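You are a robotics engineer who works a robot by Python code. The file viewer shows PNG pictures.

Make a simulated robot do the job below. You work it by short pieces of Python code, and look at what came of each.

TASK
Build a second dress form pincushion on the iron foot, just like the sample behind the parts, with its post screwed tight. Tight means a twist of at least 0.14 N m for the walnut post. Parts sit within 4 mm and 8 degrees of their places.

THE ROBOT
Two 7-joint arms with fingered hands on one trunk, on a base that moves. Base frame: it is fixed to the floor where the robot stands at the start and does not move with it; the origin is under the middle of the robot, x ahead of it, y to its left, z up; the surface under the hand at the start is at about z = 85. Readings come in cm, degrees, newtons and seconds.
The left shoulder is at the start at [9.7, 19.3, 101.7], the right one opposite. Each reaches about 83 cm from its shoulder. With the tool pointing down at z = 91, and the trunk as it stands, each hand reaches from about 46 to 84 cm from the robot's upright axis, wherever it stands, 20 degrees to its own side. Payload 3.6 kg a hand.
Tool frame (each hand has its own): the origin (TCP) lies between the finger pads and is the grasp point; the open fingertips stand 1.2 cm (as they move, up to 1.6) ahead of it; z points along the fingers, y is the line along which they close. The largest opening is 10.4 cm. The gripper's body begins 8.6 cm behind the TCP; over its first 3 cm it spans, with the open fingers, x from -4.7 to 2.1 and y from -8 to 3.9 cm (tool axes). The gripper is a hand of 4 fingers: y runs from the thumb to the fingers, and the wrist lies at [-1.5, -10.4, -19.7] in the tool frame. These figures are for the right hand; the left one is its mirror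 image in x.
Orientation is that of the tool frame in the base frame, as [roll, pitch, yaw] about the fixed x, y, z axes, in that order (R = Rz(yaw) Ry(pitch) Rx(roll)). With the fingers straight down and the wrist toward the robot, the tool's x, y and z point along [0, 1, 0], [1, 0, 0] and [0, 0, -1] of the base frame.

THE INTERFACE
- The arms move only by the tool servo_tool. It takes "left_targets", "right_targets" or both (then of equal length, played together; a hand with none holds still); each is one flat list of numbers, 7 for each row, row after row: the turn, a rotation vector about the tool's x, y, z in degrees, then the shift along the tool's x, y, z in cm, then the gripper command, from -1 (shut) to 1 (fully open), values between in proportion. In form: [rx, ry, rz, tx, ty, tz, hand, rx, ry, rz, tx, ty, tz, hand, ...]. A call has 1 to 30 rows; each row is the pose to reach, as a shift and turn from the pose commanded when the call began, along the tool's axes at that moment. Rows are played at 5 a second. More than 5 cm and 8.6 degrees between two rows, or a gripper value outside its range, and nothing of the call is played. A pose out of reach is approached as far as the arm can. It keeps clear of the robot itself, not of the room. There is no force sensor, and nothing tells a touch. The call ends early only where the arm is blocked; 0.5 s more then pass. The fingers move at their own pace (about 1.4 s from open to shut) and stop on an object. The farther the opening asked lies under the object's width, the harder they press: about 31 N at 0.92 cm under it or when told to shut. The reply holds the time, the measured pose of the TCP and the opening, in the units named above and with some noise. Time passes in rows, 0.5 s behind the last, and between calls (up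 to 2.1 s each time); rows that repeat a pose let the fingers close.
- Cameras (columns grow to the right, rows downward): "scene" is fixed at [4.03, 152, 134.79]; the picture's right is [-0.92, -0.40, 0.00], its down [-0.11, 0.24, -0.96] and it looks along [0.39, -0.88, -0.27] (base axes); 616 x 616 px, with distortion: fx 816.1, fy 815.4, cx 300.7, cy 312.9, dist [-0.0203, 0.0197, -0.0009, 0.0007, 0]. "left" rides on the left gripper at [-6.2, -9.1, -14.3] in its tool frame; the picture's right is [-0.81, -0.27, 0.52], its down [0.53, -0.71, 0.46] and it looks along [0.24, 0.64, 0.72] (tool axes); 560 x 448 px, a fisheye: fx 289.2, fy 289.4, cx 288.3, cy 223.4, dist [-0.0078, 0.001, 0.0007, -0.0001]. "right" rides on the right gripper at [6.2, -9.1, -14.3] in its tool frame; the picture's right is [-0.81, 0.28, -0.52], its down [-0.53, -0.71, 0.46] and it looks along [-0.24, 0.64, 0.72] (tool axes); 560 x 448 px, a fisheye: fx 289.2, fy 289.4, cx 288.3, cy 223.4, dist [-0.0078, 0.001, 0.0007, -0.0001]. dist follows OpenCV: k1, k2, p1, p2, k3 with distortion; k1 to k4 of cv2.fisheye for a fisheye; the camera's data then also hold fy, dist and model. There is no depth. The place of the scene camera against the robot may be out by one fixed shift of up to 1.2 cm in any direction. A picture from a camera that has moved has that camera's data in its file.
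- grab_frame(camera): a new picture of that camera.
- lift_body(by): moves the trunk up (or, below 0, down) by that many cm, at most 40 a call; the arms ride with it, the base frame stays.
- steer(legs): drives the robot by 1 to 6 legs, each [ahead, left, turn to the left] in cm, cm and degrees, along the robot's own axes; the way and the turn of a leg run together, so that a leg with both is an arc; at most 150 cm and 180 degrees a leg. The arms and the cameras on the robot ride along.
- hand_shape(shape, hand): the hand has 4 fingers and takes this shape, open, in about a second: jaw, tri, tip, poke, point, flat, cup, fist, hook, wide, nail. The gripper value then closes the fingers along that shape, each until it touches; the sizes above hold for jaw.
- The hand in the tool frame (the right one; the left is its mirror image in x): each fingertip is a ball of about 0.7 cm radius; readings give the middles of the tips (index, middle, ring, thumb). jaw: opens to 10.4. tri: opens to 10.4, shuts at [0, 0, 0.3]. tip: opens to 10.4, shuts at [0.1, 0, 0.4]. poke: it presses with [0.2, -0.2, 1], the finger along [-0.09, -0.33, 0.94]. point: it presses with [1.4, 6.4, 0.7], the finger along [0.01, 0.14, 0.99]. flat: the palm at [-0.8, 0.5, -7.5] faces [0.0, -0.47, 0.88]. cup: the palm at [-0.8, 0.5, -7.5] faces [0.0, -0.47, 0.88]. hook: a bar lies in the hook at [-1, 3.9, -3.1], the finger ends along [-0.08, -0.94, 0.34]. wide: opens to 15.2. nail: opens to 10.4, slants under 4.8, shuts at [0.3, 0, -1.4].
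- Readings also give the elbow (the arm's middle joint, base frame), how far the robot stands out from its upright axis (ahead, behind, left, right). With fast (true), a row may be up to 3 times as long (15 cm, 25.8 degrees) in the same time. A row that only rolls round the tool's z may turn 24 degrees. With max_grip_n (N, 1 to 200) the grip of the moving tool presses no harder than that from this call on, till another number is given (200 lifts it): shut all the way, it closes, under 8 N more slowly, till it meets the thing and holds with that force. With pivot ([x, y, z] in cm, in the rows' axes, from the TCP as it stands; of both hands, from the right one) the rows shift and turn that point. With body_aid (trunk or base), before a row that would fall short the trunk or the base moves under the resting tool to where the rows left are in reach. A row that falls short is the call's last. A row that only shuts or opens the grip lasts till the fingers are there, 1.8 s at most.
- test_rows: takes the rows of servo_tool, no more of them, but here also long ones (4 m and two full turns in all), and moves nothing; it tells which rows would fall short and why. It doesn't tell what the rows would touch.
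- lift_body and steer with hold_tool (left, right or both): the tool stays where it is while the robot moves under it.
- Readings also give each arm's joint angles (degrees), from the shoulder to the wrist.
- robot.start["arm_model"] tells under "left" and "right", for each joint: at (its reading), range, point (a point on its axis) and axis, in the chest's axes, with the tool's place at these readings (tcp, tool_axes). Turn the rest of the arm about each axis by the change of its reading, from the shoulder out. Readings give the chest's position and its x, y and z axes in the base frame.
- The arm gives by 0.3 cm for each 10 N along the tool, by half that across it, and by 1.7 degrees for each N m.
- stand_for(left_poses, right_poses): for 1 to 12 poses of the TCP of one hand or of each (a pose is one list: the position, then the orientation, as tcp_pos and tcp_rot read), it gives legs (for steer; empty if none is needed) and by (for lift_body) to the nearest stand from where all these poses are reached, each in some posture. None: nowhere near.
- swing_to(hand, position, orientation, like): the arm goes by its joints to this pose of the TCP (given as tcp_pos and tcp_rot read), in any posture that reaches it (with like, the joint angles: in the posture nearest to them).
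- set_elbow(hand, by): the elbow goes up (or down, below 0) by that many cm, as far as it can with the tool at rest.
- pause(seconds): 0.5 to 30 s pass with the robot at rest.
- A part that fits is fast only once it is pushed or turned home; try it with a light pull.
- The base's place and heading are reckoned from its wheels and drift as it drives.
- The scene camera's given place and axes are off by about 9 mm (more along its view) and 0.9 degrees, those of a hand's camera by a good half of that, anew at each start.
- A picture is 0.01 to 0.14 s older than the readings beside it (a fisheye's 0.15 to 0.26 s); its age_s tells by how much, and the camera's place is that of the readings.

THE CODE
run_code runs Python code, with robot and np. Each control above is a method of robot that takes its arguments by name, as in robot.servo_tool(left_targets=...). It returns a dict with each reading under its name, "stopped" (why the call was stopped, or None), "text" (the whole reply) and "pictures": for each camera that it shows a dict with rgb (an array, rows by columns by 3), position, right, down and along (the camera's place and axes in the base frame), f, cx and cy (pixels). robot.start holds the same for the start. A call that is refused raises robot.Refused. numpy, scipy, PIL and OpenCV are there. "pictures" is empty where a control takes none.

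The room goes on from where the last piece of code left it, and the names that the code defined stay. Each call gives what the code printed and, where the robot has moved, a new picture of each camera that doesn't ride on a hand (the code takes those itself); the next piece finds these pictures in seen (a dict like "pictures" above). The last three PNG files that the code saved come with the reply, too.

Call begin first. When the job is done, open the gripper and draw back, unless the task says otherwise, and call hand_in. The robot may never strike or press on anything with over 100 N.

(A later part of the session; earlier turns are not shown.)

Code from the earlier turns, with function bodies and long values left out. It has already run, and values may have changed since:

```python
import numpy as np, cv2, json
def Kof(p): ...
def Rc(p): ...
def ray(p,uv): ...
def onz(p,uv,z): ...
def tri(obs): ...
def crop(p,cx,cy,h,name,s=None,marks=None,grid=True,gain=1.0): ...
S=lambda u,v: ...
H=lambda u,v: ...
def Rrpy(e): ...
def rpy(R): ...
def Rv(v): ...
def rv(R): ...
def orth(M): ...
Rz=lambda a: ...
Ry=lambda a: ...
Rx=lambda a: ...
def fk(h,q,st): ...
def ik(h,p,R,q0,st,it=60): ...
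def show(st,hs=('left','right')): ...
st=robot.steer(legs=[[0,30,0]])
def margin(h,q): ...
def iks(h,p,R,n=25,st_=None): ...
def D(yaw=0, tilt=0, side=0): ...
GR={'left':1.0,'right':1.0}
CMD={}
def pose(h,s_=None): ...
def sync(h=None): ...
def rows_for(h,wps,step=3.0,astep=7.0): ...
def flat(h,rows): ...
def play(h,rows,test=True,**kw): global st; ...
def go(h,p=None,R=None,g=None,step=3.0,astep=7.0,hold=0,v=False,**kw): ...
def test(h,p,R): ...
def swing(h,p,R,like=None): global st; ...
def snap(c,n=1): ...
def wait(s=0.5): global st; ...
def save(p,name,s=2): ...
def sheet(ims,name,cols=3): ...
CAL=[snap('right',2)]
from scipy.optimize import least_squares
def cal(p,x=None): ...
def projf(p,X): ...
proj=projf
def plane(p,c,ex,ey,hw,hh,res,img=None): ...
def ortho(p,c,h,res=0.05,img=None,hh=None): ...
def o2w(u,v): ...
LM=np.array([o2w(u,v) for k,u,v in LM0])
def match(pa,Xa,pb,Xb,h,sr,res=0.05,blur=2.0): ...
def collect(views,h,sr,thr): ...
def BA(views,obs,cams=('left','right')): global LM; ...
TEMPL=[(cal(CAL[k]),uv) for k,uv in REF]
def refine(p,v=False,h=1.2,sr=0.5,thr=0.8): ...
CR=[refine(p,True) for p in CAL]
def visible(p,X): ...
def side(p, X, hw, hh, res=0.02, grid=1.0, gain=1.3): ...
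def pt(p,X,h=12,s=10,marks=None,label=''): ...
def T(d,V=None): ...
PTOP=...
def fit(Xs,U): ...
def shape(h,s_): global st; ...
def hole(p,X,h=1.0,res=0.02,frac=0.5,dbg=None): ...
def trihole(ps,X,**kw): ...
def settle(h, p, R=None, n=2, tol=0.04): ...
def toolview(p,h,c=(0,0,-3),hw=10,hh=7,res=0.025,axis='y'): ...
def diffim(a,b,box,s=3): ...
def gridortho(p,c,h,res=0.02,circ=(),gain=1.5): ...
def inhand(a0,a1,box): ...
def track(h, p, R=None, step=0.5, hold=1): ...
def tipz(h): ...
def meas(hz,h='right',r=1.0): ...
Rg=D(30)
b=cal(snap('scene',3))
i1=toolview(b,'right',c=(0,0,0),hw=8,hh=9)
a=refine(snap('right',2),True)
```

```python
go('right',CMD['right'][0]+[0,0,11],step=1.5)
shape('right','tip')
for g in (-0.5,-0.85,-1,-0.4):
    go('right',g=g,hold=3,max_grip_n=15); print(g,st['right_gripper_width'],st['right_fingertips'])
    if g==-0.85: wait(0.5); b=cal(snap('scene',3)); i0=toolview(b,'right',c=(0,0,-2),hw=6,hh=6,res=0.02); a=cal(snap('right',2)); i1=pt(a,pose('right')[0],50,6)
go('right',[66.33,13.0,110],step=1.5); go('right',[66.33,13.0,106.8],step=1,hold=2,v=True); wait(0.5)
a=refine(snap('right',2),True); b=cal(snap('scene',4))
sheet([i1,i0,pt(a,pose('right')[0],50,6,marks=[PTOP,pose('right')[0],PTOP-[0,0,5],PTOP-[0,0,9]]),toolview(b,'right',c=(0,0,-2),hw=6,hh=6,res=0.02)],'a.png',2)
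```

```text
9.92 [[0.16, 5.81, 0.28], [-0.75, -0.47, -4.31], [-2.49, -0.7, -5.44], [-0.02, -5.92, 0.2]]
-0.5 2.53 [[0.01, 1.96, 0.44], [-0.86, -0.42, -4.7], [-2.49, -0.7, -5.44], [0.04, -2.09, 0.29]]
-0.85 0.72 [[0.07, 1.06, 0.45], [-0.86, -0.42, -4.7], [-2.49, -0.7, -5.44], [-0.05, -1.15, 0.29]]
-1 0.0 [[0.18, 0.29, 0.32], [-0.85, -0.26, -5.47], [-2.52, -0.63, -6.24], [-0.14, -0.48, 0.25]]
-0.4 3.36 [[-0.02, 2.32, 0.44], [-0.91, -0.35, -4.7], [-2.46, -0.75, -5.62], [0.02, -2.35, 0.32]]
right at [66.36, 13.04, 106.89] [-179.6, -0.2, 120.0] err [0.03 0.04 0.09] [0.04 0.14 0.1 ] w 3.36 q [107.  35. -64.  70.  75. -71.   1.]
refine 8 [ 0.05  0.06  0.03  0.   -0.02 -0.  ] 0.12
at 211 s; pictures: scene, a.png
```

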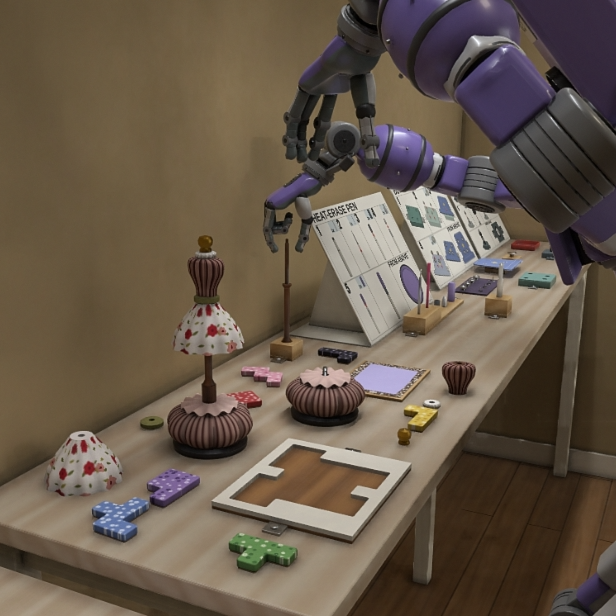

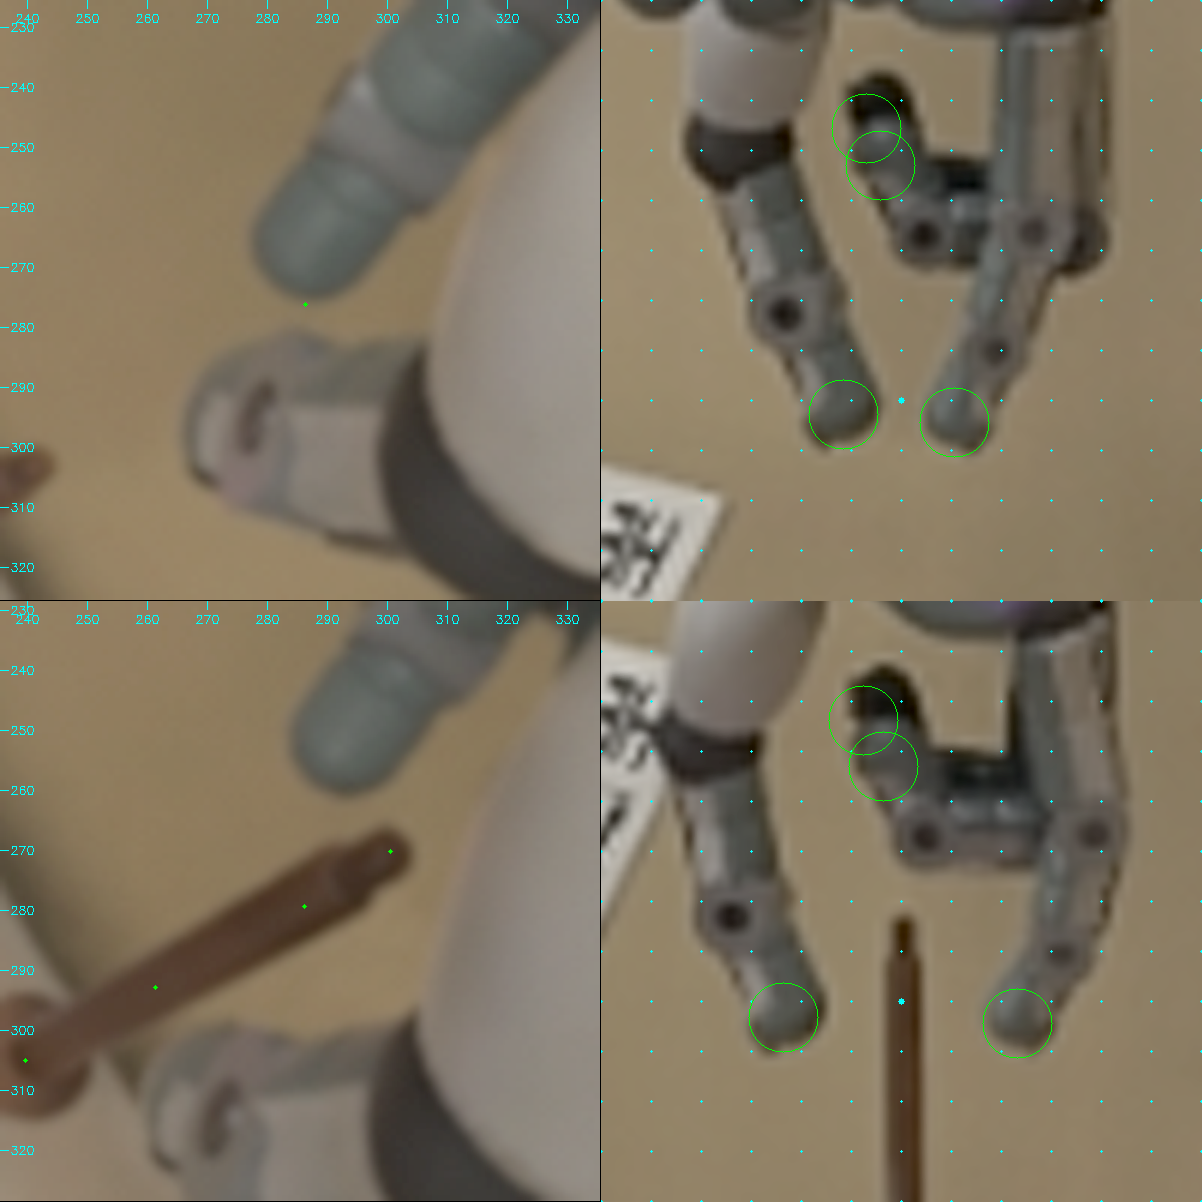

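```python
TL=4.0
go('right',CMD['right'][0]+[-0.02,-0.01,0],D(30,TL),hold=1)
go('right',g=-0.75,hold=2,max_grip_n=6); go('right',g=-1,hold=4,max_grip_n=6,v=True); print(st['right_fingertips'])
go('right',g=-1,hold=3,max_grip_n=12,v=True); print(st['right_fingertips']); wait(0.5)
a=refine(snap('right',2),True); b=cal(snap('scene',4)); A0=a
sheet([pt(a,pose('right')[0]-[0,0,3],60,6,marks=[PTOP,pose('right')[0],PTOP-[0,0,5],PTOP-[0,0,9],PTOP-[0,0,20]]),side(b,[66.39,13.06,99],5,13,0.03)],'a.png',2)
```

```text
right at [66.4, 13.13, 106.8] [176.1, -0.1, 120.0] err [0.09 0.14 0.  ] [0.04 0.14 0.  ] w 0.12 q [105.  38. -62.  75.  74. -67.   3.]
[[0.04, 0.84, 0.41], [-0.88, -0.28, -5.34], [-2.49, -0.75, -6.2], [-0.03, -0.99, 0.32]]
right at [66.41, 13.13, 106.81] [176.1, -0.1, 120.0] err [0.1  0.14 0.01] [0.04 0.14 0.  ] w 0.12 q [105.  38. -62.  75.  74. -67.   3.]
[[0.11, 0.77, 0.49], [-0.79, -0.21, -5.88], [-2.44, -0.47, -6.62], [-0.01, -0.88, 0.31]]
refine 8 [ 0.15  0.08 -0.02 -0.01 -0.01 -0.1 ] 0.11
at 216 s; pictures: scene, a.png
```

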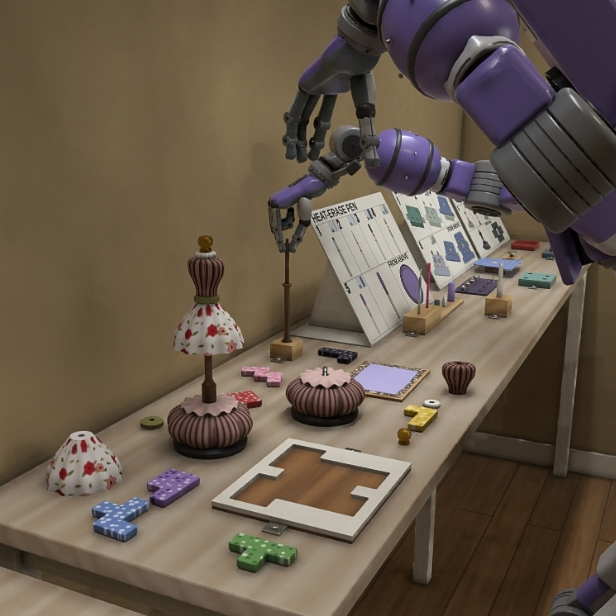

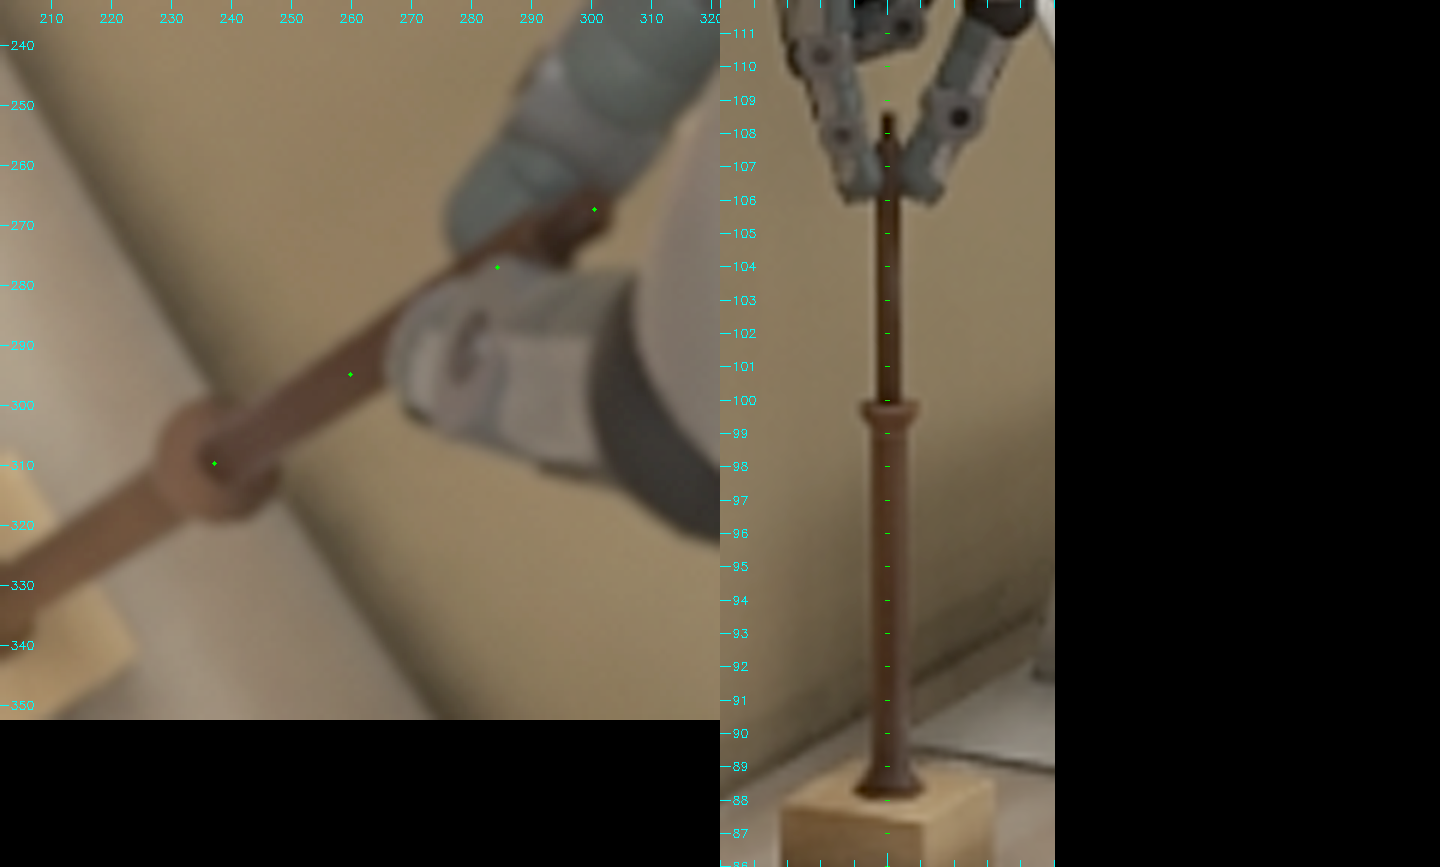

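```python
for dz in (1.5,1.0,1.0,1.5):
    go('right',CMD['right'][0]+[0,0,dz],step=0.5,hold=1); a=snap('right'); print(pose('right')[0],inhand(A0,a,(226,296,250,322)),st['right_fingertips'][0],st['right_fingertips'][3])
wait(0.5); a=refine(snap('right',2),True); b=cal(snap('scene',4)); p=pose('right')[0]
sheet([pt(a,p-[0,0,8],70,6,marks=[p,p-[0,0,7],p-[0,0,18],p-[0,0,21.3]]),side(b,[p[0],p[1],102],5,13,0.03)],'a.png',2)
```

```text
[ 66.28  13.13 108.24] [-1.46  0.55  0.92] [0.11, 0.77, 0.49] [-0.01, -0.88, 0.31]
[ 66.26  13.08 109.19] [-1.29  1.21  0.77] [0.11, 0.77, 0.49] [-0.01, -0.88, 0.31]
[ 66.4   13.15 110.18] [-8.    6.    0.67] [0.11, 0.77, 0.49] [-0.01, -0.88, 0.31]
[ 66.37  13.17 111.7 ] [-2.08  2.7   0.59] [0.11, 0.77, 0.49] [-0.01, -0.88, 0.31]
refine 8 [ 0.13  0.01 -0.01  0.11 -0.03 -0.11] 0.11
at 220 s; pictures: scene, a.png
```

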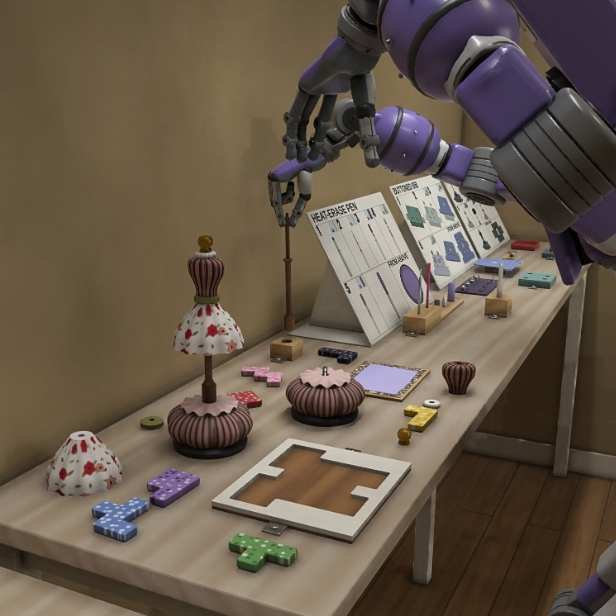

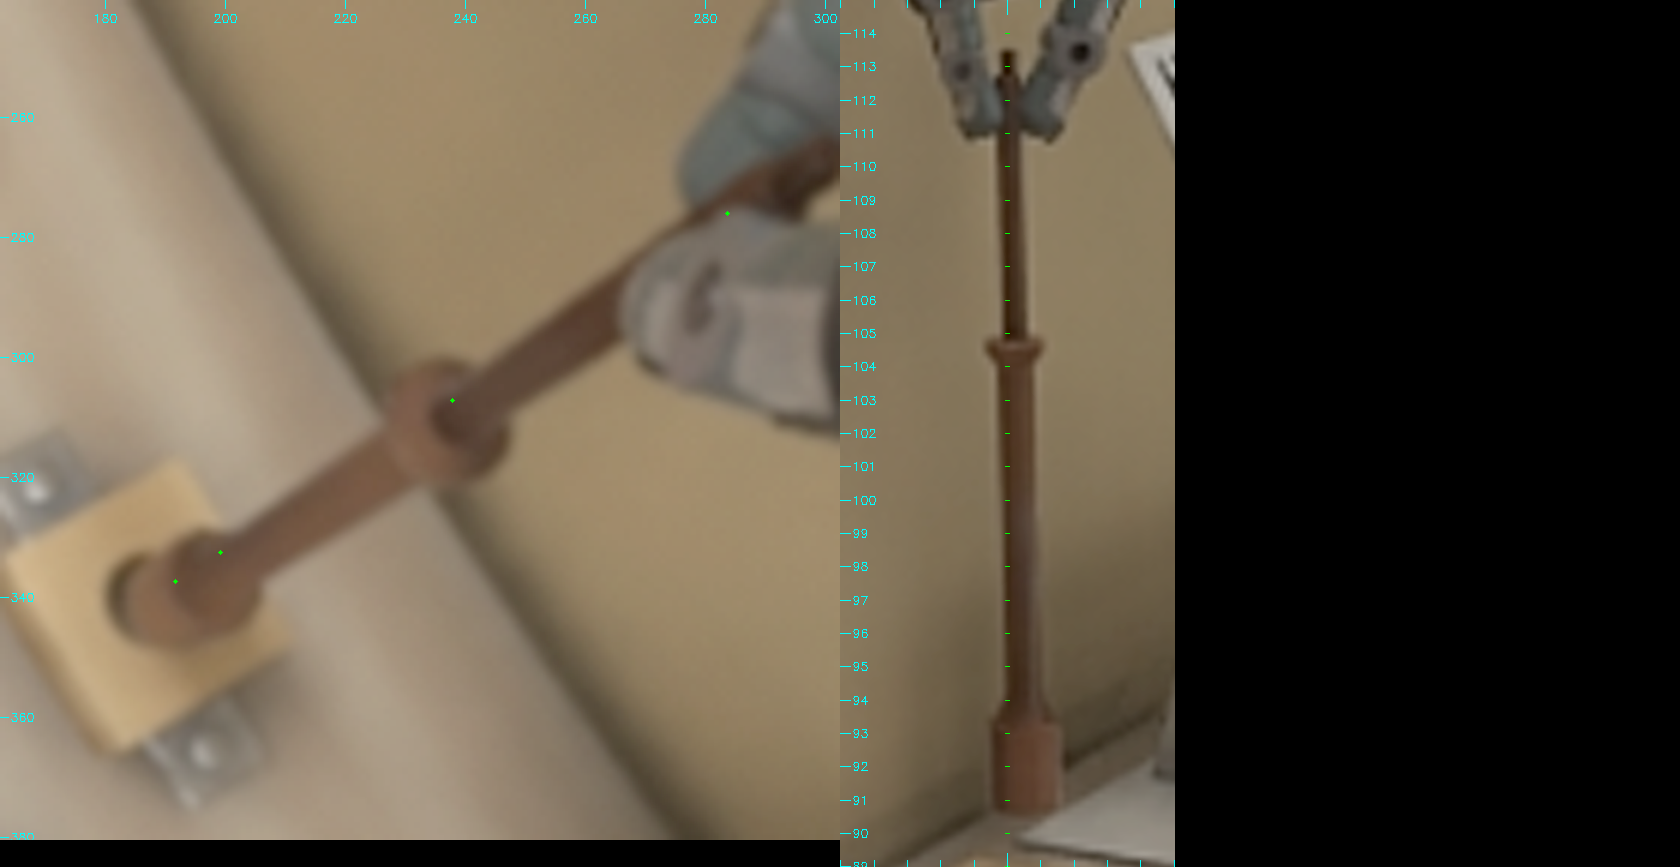

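```python
go('right',CMD['right'][0]+[0,0,6.5],step=1.5); go('right',[48.8,38.0,117.5],D(60,TL),step=1.5,astep=3,hold=2,v=True)
CAMT={'left':np.array([-6.2,-9.1,-14.3]),'right':np.array([6.2,-9.1,-14.3])}
def fakecam(h,p,R):
    src=[q for q in CAL if q['cam']==h][0]; P0_,R0_=src['tcp']; q=dict(src); M=R@R0_.T
    q['position']=np.array(p)+M@(src['position']-P0_); q['right'],q['down'],q['along']=(M@Rc(src)).T; return q
for p,R in [([46,49,98],D(-25,20)),([44,50,98],D(-15,25)),([42,51,99],D(-25,25)),([45,50,96],D(-10,15))]:
    q,e=ik('left',np.array(p,float),R,[-23,139,43,124,81,-31,45],st); c=fakecam('left',p,R)
    print(p,np.round(q),round(e,2),'elbow',fk('left',q,st)[2][3],'wrist',fk('left',q,st)[2][5],'cam',c['position'],proj(c,[[48.45,37.78,z] for z in (86,93,100,107)]).round().tolist(),test('left',p,R)[:40])
```

```text
right at [48.77, 38.0, 117.45] [176.0, 0.1, 150.1] err [-0.03  0.   -0.05] [-0.05 -0.09  0.1 ] w 0.0 q [116.  19. -62.  96.  82. -78.  17.]
[46, 49, 98] [-38. 104.  41. 136.  19. -33.  75.] 0.0 elbow [ 15.21  78.81 123.34] wrist [ 31.63  57.36 112.97] cam [ 31.23  49.14 108.55] [[425.0, 254.0], [401.0, 205.0], [365.0, 140.0], [313.0, 61.0]] every row is in reach
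left fingertips at
[44, 50, 98] [-45. 100.  43. 142.   2. -44.  89.] 0.67 elbow [ 13.32  79.43 121.54] wrist [ 27.87  56.59 111.32] cam [ 28.59  47.79 107.33] [[441.0, 253.0], [417.0, 201.0], [382.0, 134.0], [333.0, 58.0]] left hand would fall short: row 4, 5 (ro
[42, 51, 99] [-32.  86.  35. 142.  21. -29.  60.] 0.27 elbow [  6.96  80.23 118.84] wrist [ 26.77  60.14 112.4 ] cam [ 26.44  51.5  108.33] [[418.0, 247.0], [394.0, 201.0], [361.0, 144.0], [318.0, 80.0]] every row is in reach
left fingertips at
[45, 50, 96] [-40. 111.  40. 139.  16. -52.  91.] 0.0 elbow [ 18.33  77.55 124.38] wrist [ 30.3   54.11 112.35] cam [ 31.65  46.14 107.68] [[439.0, 229.0], [419.0, 174.0], [383.0, 100.0], [328.0, 10.0]] every row is in reach
left fingertips at
at 227 s; pictures: scene
```

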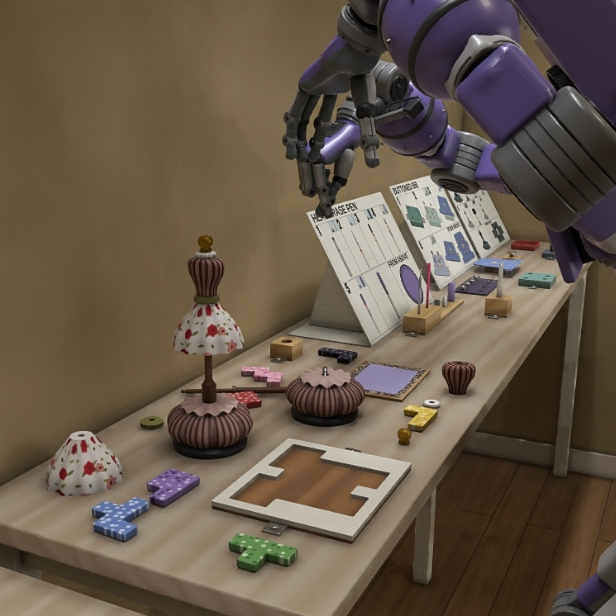

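```python
print(st['right_fingertips'])
go('right',g=0.0,hold=2,max_grip_n=30)
V=[]
for p,R in [([58,26,108],D(30)),([60,30,104],D(60,-10)),([58,22,102],D(10))]:
    go('right',p,R,v=True); wait(0.5); V.append(refine(snap('right',2),True))
b=cal(snap('scene',4))
sheet([gridortho(p,[62,36,86.3],19,0.05,gain=1.2) for p in V]+[gridortho(CR[1],[62,36,86.3],19,0.05,gain=1.2)],'a.png',2); crop(b,250,380,85,'b.png',gain=1.3)
```

```text
[[0.32, -0.68, 0.06], [-0.79, -0.21, -5.88], [-2.44, -0.47, -6.62], [-0.71, 0.29, -0.17]]
right at [57.95, 25.9, 108.0] [-179.8, -0.4, 119.8] err [-0.05 -0.1   0.  ] [ 0.25  0.37 -0.2 ] w 5.12 q [109.  31. -69.  94.  68. -76.  31.]
refine 10 [ 0.18  0.07  0.02 -0.07 -0.    0.02] 0.14
right at [59.92, 30.04, 103.93] [-170.2, 0.1, 149.9] err [-0.08  0.04 -0.07] [ 0.12 -0.19 -0.1 ] w 5.12 q [109.  16. -70.  66.  82. -78. -12.]
refine 11 [ 0.03  0.15 -0.02 -0.03 -0.02  0.  ] 0.13
right at [58.1, 22.05, 102.12] [-179.9, 0.0, 100.2] err [0.1  0.05 0.12] [-0.02  0.1   0.2 ] w 5.12 q [104.  36. -74. 101.  54. -79.  54.]
refine 6 [ 0.02 -0.09  0.14  0.03  0.08  0.04] 0.11
at 235 s; pictures: scene, a.png, b.png
```

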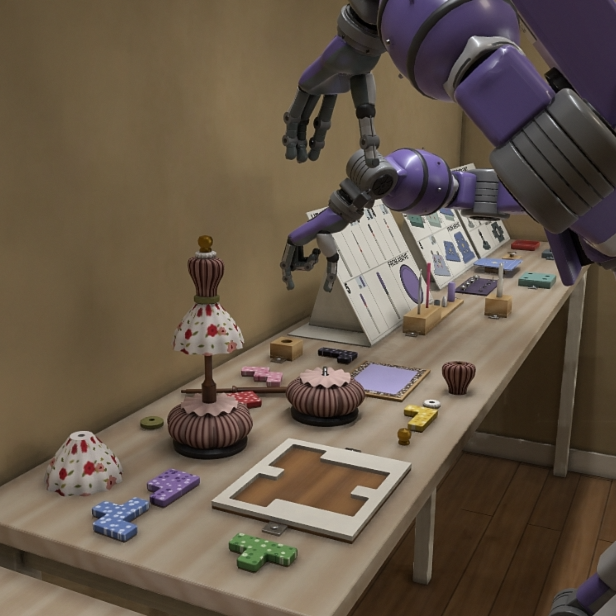

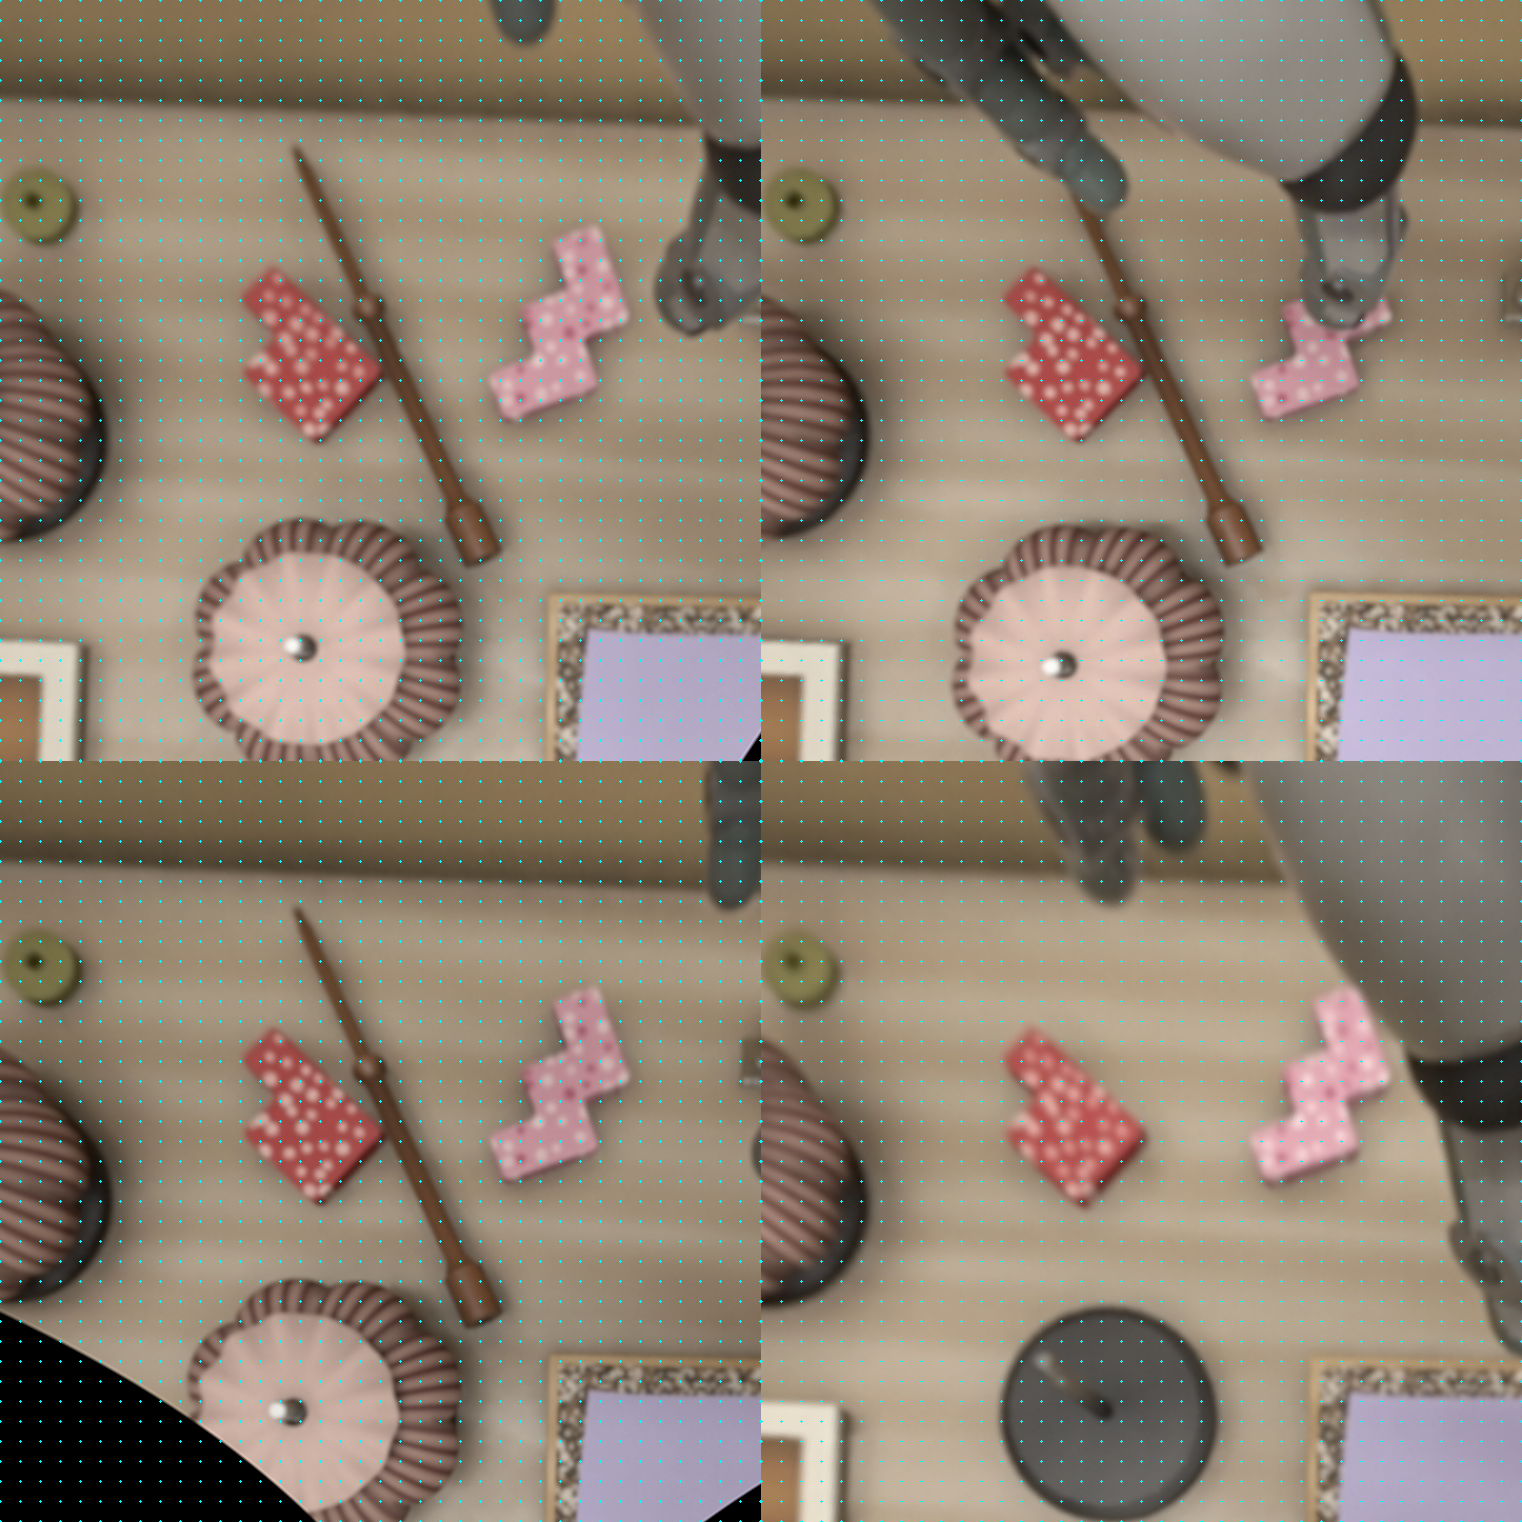

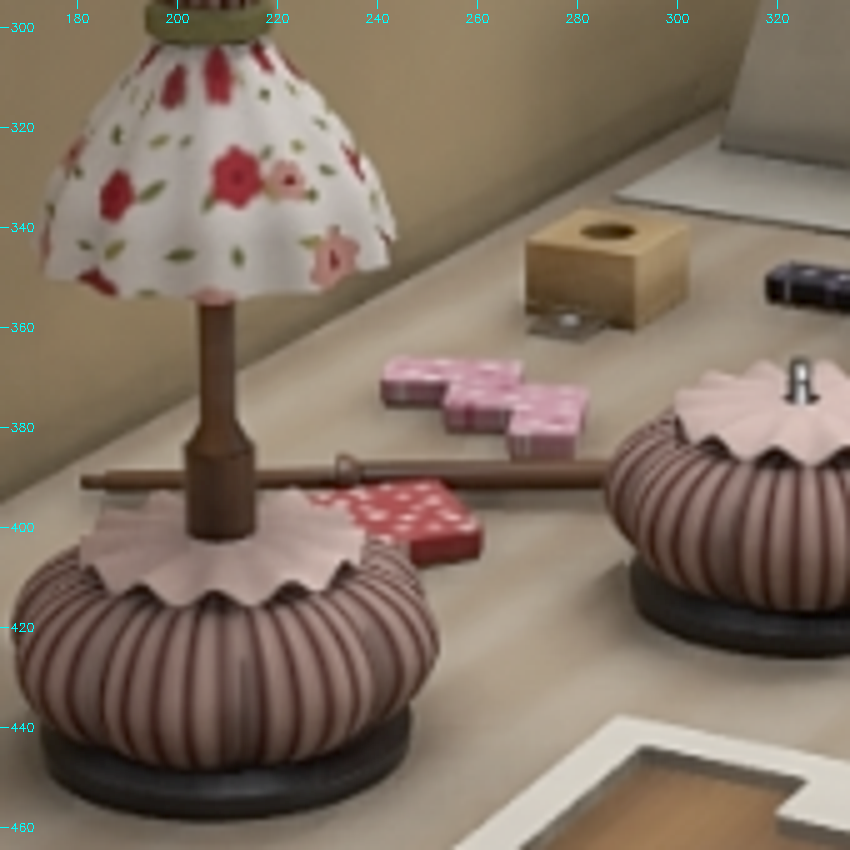

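```python
def HZ(h,up=False):
    z=np.array([np.cos(np.radians(h)),np.sin(np.radians(h)),0]); x=np.array([0,0,1. if up else -1.]); return np.array([x,np.cross(z,x),z]).T
def simpath(h,wps,q0=None,v=True):
    q=np.array(st[h+'_joint angles'] if q0 is None else q0,float); pa,Ra=fk(h,q,st)[:2]
    for p,R in wps:
        p=np.array(p,float); d=rv(R@Ra.T); n=max(1,int(max(np.linalg.norm(p-pa)/3,np.linalg.norm(d)/8))); mx=0
        for i in range(1,n+1): q,e=ik(h,pa+(p-pa)*i/n,Rv(d*i/n)@Ra,q,st); mx=max(mx,e)
        pa,Ra=p,R; f=fk(h,q,st)
        if v: print(p,np.round(q),'err',round(mx,2),'elb',f[2][3].round(),'wr',f[2][5].round())
    return q
def testw(h,wps):
    rows=rows_for(h,[(p,R,GR[h]) for p,R in wps],12,22); print(len(rows))
    return robot.test_rows(**{h+'_targets':flat(h,rows[:30])})['text']
def rodpts(ps,A,B,ss,hw=1.3):
    # centre line of a lying rod from ortho views
    out=[]
    u=(B-A)/np.linalg.norm(B-A); n=np.array([-u[1],u[0],0]); n/=np.linalg.norm(n)
    for s_ in ss:
        ob=[]
        for p in ps:
            c=A+u*s_; g=plane(p,c,n,u,hw,0.4,0.02).astype(float).mean((0,2)); bg=np.linspace(g[:8].mean(),g[-8:].mean(),len(g)); w=np.clip((bg-g)/bg-0.15,0,0.3)
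            ob.append(((w*(np.arange(len(g))-len(g)//2)).sum()/w.sum()*0.02,(p['position']-c)@n/(p['position']-c)[2]))
        ob=np.array(ob); sol=np.linalg.lstsq(np.c_[np.ones(len(ob)),-ob[:,1]],ob[:,0],rcond=None)[0]; print(s_,ob.T,sol)
PA=np.array([53.1,30.65,86.3]); PB=np.array([73.65,40.2,86.3])
rodpts(V,PA,PB,[5,7,17])
wps=[([59.3,33.5,100],D(114.9)),([59.3,33.5,86.6],D(114.9)),([59.3,30,108],D(114.9)),([59.3,30,108],HZ(25)),([48.45,37.78,103],HZ(25)),([48.45,37.78,101],HZ(75))]+[([48.45,37.78,100],HZ(h)) for h in (50,25,0,-15,-30)]
simpath('right',wps); print(testw('right',wps))
```

```text
5 [[ 0.08  0.03  0.  ]
 [-0.03 -0.07 -0.06]] [ 0.13 -1.75]
7 [[ 0.05 -0.    0.  ]
 [-0.03 -0.07 -0.06]] [ 0.1  -1.53]
17 [[ 0.01 -0.05  0.  ]
 [-0.03 -0.07 -0.06]] [ 0.05 -1.16]
[ 59.3  33.5 100. ] [113. -11. -68.   6. 105. -95. -97.] err 0.36 elb [ 36.  19. 121.] wr [ 65.  25. 120.]
[59.3 33.5 86.6] [ 100.   -9.  -77.    8.  110.  -84. -103.] err 2.32 elb [ 36.  18. 113.] wr [ 63.  24. 107.]
[ 59.3  30.  108. ] [ 121.   -5.  -77.   11.  117. -102.  -92.] err 1.64 elb [ 37.  16. 124.] wr [ 65.  21. 128.]
[ 59.3  30.  108. ] [  74.   42.  -55.  105.  108.  -15. -134.] err 0.01 elb [ 26.  -8. 105.] wr [ 46.  12. 109.]
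[ 48.45  37.78 103.  ] [ 101.   40. -108.  122.  126.   30. -146.] err 0.02 elb [ 31.  -7. 114.] wr [ 35.  20. 104.]
[ 48.45  37.78 101.  ] [ 118.   21. -133.   76.   33.   71.  -42.] err 0.02 elb [ 36.   1. 120.] wr [ 53.  16. 103.]
[ 48.45  37.78 100.  ] [ 112.   35. -122.  101.   50.   37.  -65.] err 0.01 elb [ 33.  -5. 118.] wr [ 44.  16. 101.]
[ 48.45  37.78 100.  ] [  88.   40.  -98.  118.  122.   23. -150.] err 0.02 elb [ 29.  -7. 109.] wr [ 35.  20. 101.]
[ 48.45  37.78 100.  ] [  90.   26. -106.  122.  142.   66. -170.] err 0.01 elb [ 32.  -1. 108.] wr [ 29.  27. 101.]
[ 48.45  37.78 100.  ] [  93.   14. -109.  118.  149.   89. -170.] err 0.0 elb [ 34.   6. 108.] wr [ 27.  33. 101.]
[ 48.45  37.78 100.  ] [  92.    3. -109.  109.  155.  105. -170.] err 0.0 elb [ 35.  12. 108.] wr [ 26.  39. 101.]
27
right hand would fall short: row 6, 7, 8 (row 6: the arm is stretched; short by 5.0 cm and 1.0 degrees; another posture of the arm reaches the last pose; with body_aid the robot looks for a place from which the rows are in reach)
right fingertips at the last pose, as now bent (base frame): [[50.5, 40.5, 100.0], [44.2, 39.8, 100.8], [43.3, 40.0, 102.5], [47.0, 34.7, 100.0]]
at 235 s; pictures: scene
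```

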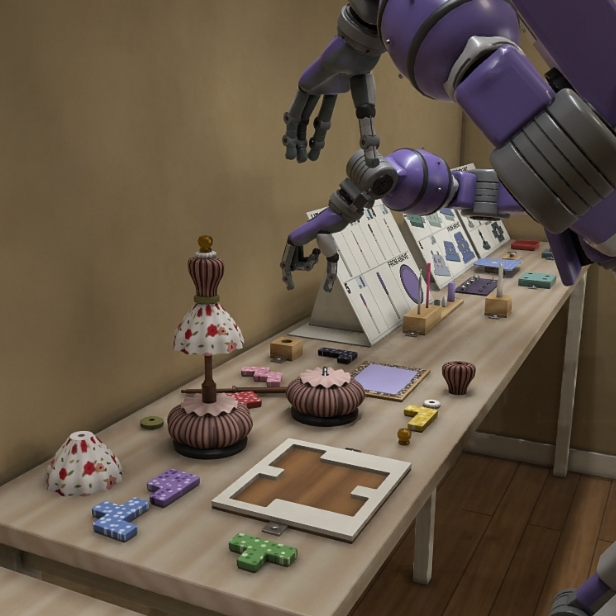

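```python
go('right',[46,22,106],D(50))
st=robot.steer(legs=[[7,0,0]]); show(st); wait(0.5); sync()
TB=[np.eye(3),np.zeros(3)]   # reading frame -> landmark frame
def pose(h,s_=None):
    s_=s_ or st; return TB[0]@np.array(s_[h+'_tcp_pos'])+TB[1],TB[0]@Rrpy(s_[h+'_tcp_rot'])
_snap0=snap
def snap(c,n=1):
    p=_snap0(c,n)
    if c!='scene':
        p['position']=TB[0]@p['position']+TB[1]
        for k in ('right','down','along'): p[k]=TB[0]@p[k]
    return p
def drift(ps,apply=True):
    ob=[]
    for p in ps:
        q=cal(p)
        for j,(pa,u) in enumerate(TEMPL):
            if j in SKIP: continue
            m=match(pa,onz(pa,u,LM[j][2]),q,LM[j],1.3,1.0)
            if m and m[1]>0.82: ob.append((q,j,m[0]))
    c=np.array([48.,35,0])
    def f(x):
        R=Rz(x[3]); return np.r_[np.concatenate([proj(q,R.T@(LM[j]-c-x[:3])+c)[0]-uv for q,j,uv in ob]),x[3]*2]
    r=least_squares(f,np.zeros(4),loss='soft_l1',f_scale=0.5); print('drift',len(ob),r.x,np.median(np.abs(r.fun)))
    if apply:
        R=Rz(r.x[3]); t=c+r.x[:3]-R@c; TB[0]=R@TB[0]; TB[1]=R@TB[1]+t
        for h in CMD: CMD[h]=(R@CMD[h][0]+t,R@CMD[h][1])
SKIP={0}
LM_all=LM.copy(); LM[0]=[0,0,0]
ps=[snap('right',2),snap('left',2)]
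go('right',[52,24,104],D(85),v=True); wait(0.5); ps.append(snap('right',2))
drift(ps)
print(testw('right',wps))
```

```text
t 238.1 stopped None base [6.59, 29.58, -0.1] chest [11.14, 29.84, 121.45] [0.9084, 0.0043, -0.4181]
  left [44.98, 60.03, 127.8] [179.9, 0.2, 60.1] w 10.37 q [2.0, 103.6, 67.9, 108.3, 115.9, -89.0, 7.2] elb [17.68, 78.58, 129.26]
  right [52.89, 22.03, 106.08] [179.9, -0.1, 140.2] w 5.12 q [104.0, 50.8, -66.9, 120.8, 79.8, -70.9, 19.4] elb [34.88, -11.63, 117.55]
right at [52.16, 24.04, 103.99] [180.0, 0.2, 175.3] err [ 0.16  0.04 -0.01] [-0.02 -0.2   0.3 ] w 5.12 q [100.  45. -65. 109.  99. -73. -24.]
drift 44 [-0.16 -0.11  0.05 -0.1 ] 0.36296218282109294
24
right hand would fall short: row 24 (row 24: joint 6, 7 at its end (1 is at the shoulder); short by 0.1 cm and 3.0 degrees; another posture of the arm reaches the last pose; with body_aid the robot looks for a place from which the rows are in reach)
right fingertips at the last pose, as now bent (base frame): [[50.6, 40.6, 99.9], [44.3, 39.9, 100.7], [43.4, 40.1, 102.4], [47.2, 34.8, 99.9]]
at 241 s; pictures: scene
```

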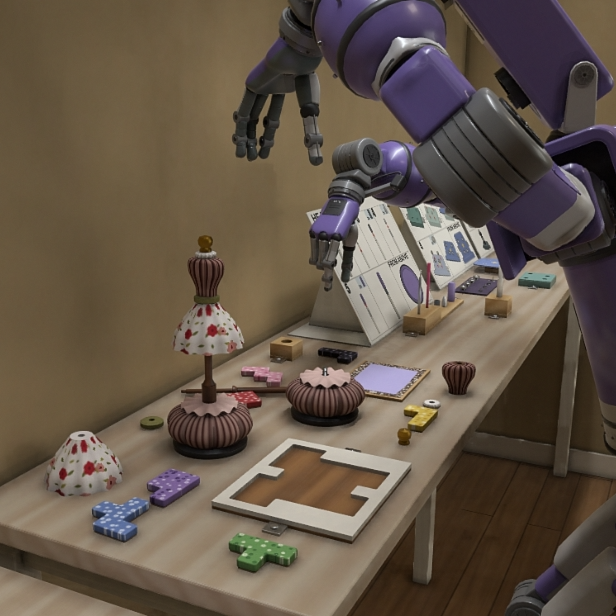

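```python
shape('right','tri')
u=(PB-PA)/np.linalg.norm(PB-PA); nl=np.array([-u[1],u[0],0]); PG=PA+u*6.9+nl*0.03; Rg=D(114.9,1.0)
go('right',[PG[0],PG[1]-1,100],Rg,g=-0.5,max_grip_n=30,v=True); go('right',[PG[0],PG[1],90.5],Rg,step=1.5,hold=2,v=True); wait(0.5)
print(st['right_fingertips'])
a=refine(snap('right',2),True); b=cal(snap('scene',3)); rodpts(V+[a,b],PA,PB,[7,9]); rodpts(V+[a],PA,PB,[4.6])
save(a,'r.png'); crop(b,270,370,70,'b.png',gain=1.3)
```

```text
10.06 [[0.78, 5.71, 0.24], [-0.85, 5.43, 0.52], [-2.42, -0.72, -5.62], [0.01, -5.82, 0.16]]
right at [59.3, 32.61, 99.82] [178.8, 0.1, -154.8] err [-0.2  -0.1  -0.13] [ 0.22 -0.01  0.2 ] w 2.7 q [102.  15. -68.  65. 106. -86. -67.]
right at [59.44, 33.73, 90.38] [178.9, 0.1, -154.9] err [-0.06  0.02 -0.07] [ 0.13 -0.05  0.1 ] w 2.63 q [ 94.  12. -71.  59. 102. -80. -75.]
[[0.65, 2.06, 0.49], [-0.91, 2.0, 0.44], [-2.42, -0.72, -5.62], [0.01, -2.05, 0.33]]
refine 8 [ 0.02 -0.01  0.08 -0.06  0.04 -0.11] 0.3
code41:22: RuntimeWarning: invalid value encountered in scalar divide
  ob.append(((w*(np.arange(len(g))-len(g)//2)).sum()/w.sum()*0.02,(p['position']-c)@n/(p['position']-c)[2]))
7 [[ 0.05 -0.    0.   -0.12   nan]
 [-0.03 -0.07 -0.06 -0.5   2.69]] [nan nan]
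9 [[ 0.09 -0.    0.03 -0.29   nan]
 [-0.03 -0.07 -0.06 -0.5   2.69]] [nan nan]
4.6 [[ 0.07  0.03 -0.   -0.14]
 [-0.03 -0.07 -0.06 -0.5 ]] [ 0.05 -0.4 ]
at 246 s; pictures: scene, r.png, b.png
```

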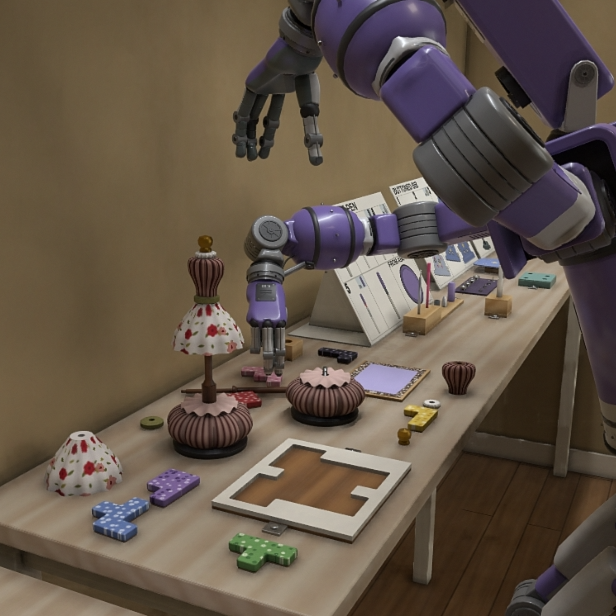

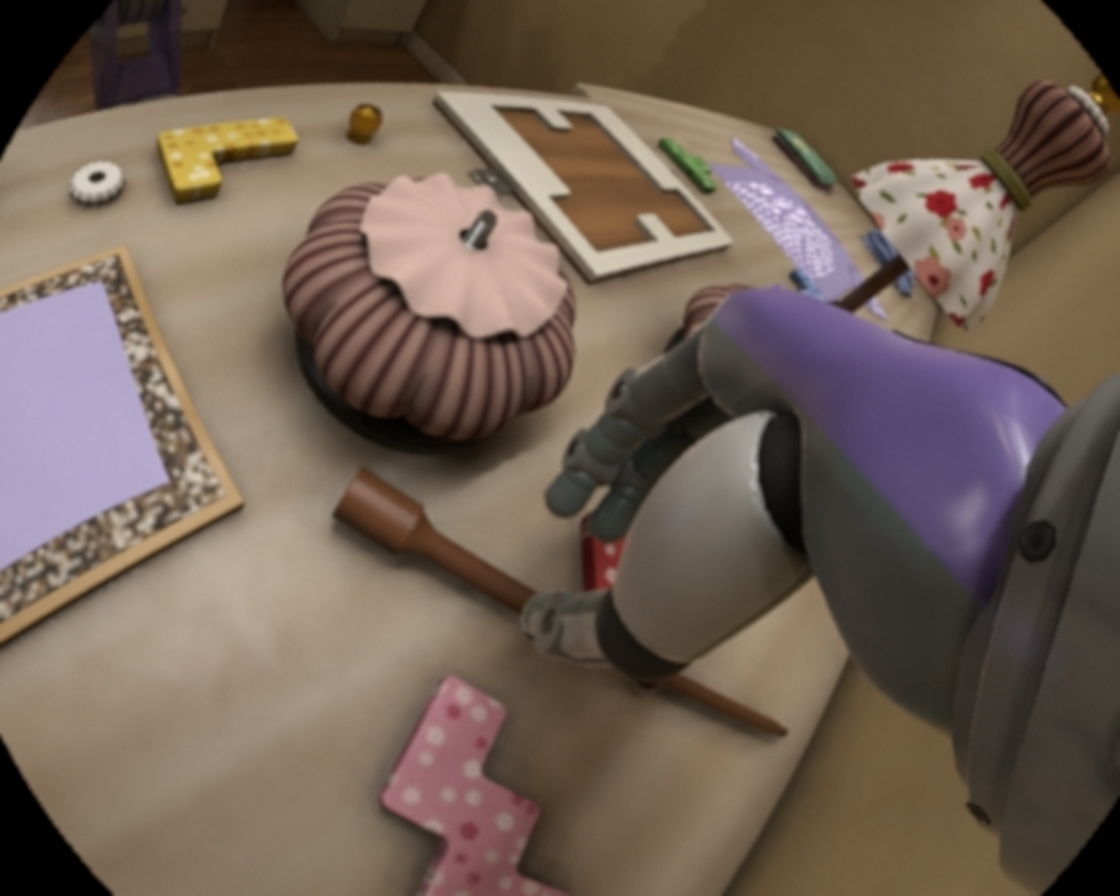

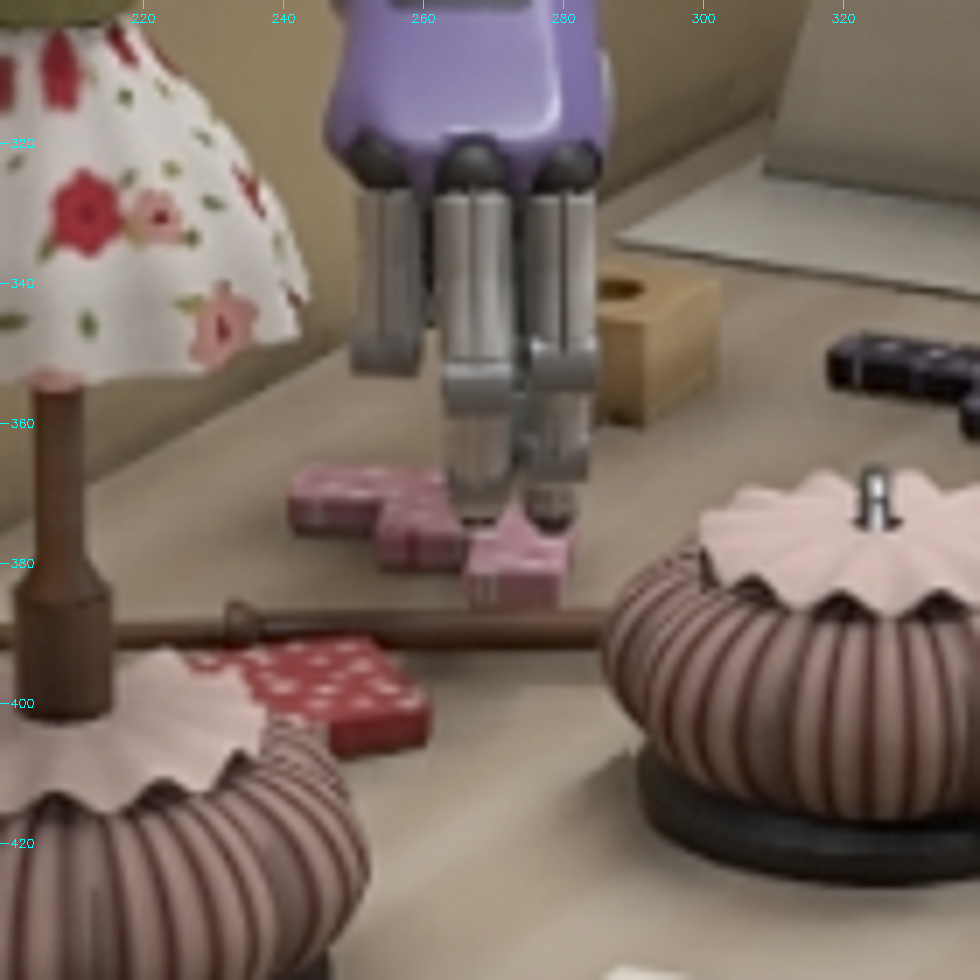

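```python
def onplane(p,uv,c,n):
    v=ray(p,uv); return p['position']+v*((np.array(c)-p['position'])@n)/(v@n)
for uv in [(270,389.3),(181,390.8),(234,388.3)]: print(onplane(b,uv,PG,nl))
for uv in [H(470,567),H(500,586),H(784,732),H(350,494)]: X=onplane(a,uv,PG,nl); print(X,(X-PA)@u)
go('right',[PG[0],PG[1],88],step=1,g=-0.55); go('right',[PG[0],PG[1],86.65],step=0.6,hold=2,v=True); wait(0.5)
a=refine(snap('right',2),True); b=cal(snap('scene',3))
tp=lambda h:np.array(st[h+'_fingertips'])@pose(h)[1].T+pose(h)[0]
sheet([pt(a,pose('right')[0],70,6,marks=list(tp('right'))+[PG]),crop(b,270,380,30,None,s=14,gain=1.4,marks=proj(b,tp('right')))],'a.png',2)
```

```text
[59.97 33.88 86.27]
[73.71 40.26 86.01]
[65.53 36.46 86.45]
[57.75 32.84 86.56] 5.139808836859888
[58.96 33.41 86.44] 6.473386023159737
[73.85 40.33 86.02] 22.89806226806808
[53.27 30.76 86.53] 0.20204314358628553
right at [59.53, 33.67, 86.37] [178.8, 0.1, -154.9] err [ 0.03 -0.04 -0.23] [ 0.22 -0.01  0.1 ] w 2.58 q [ 91.  10. -72.  54. 100. -78. -79.]
refine 8 [ 0.    0.01 -0.09 -0.05 -0.02 -0.01] 0.36
at 248 s; pictures: scene, a.png
```

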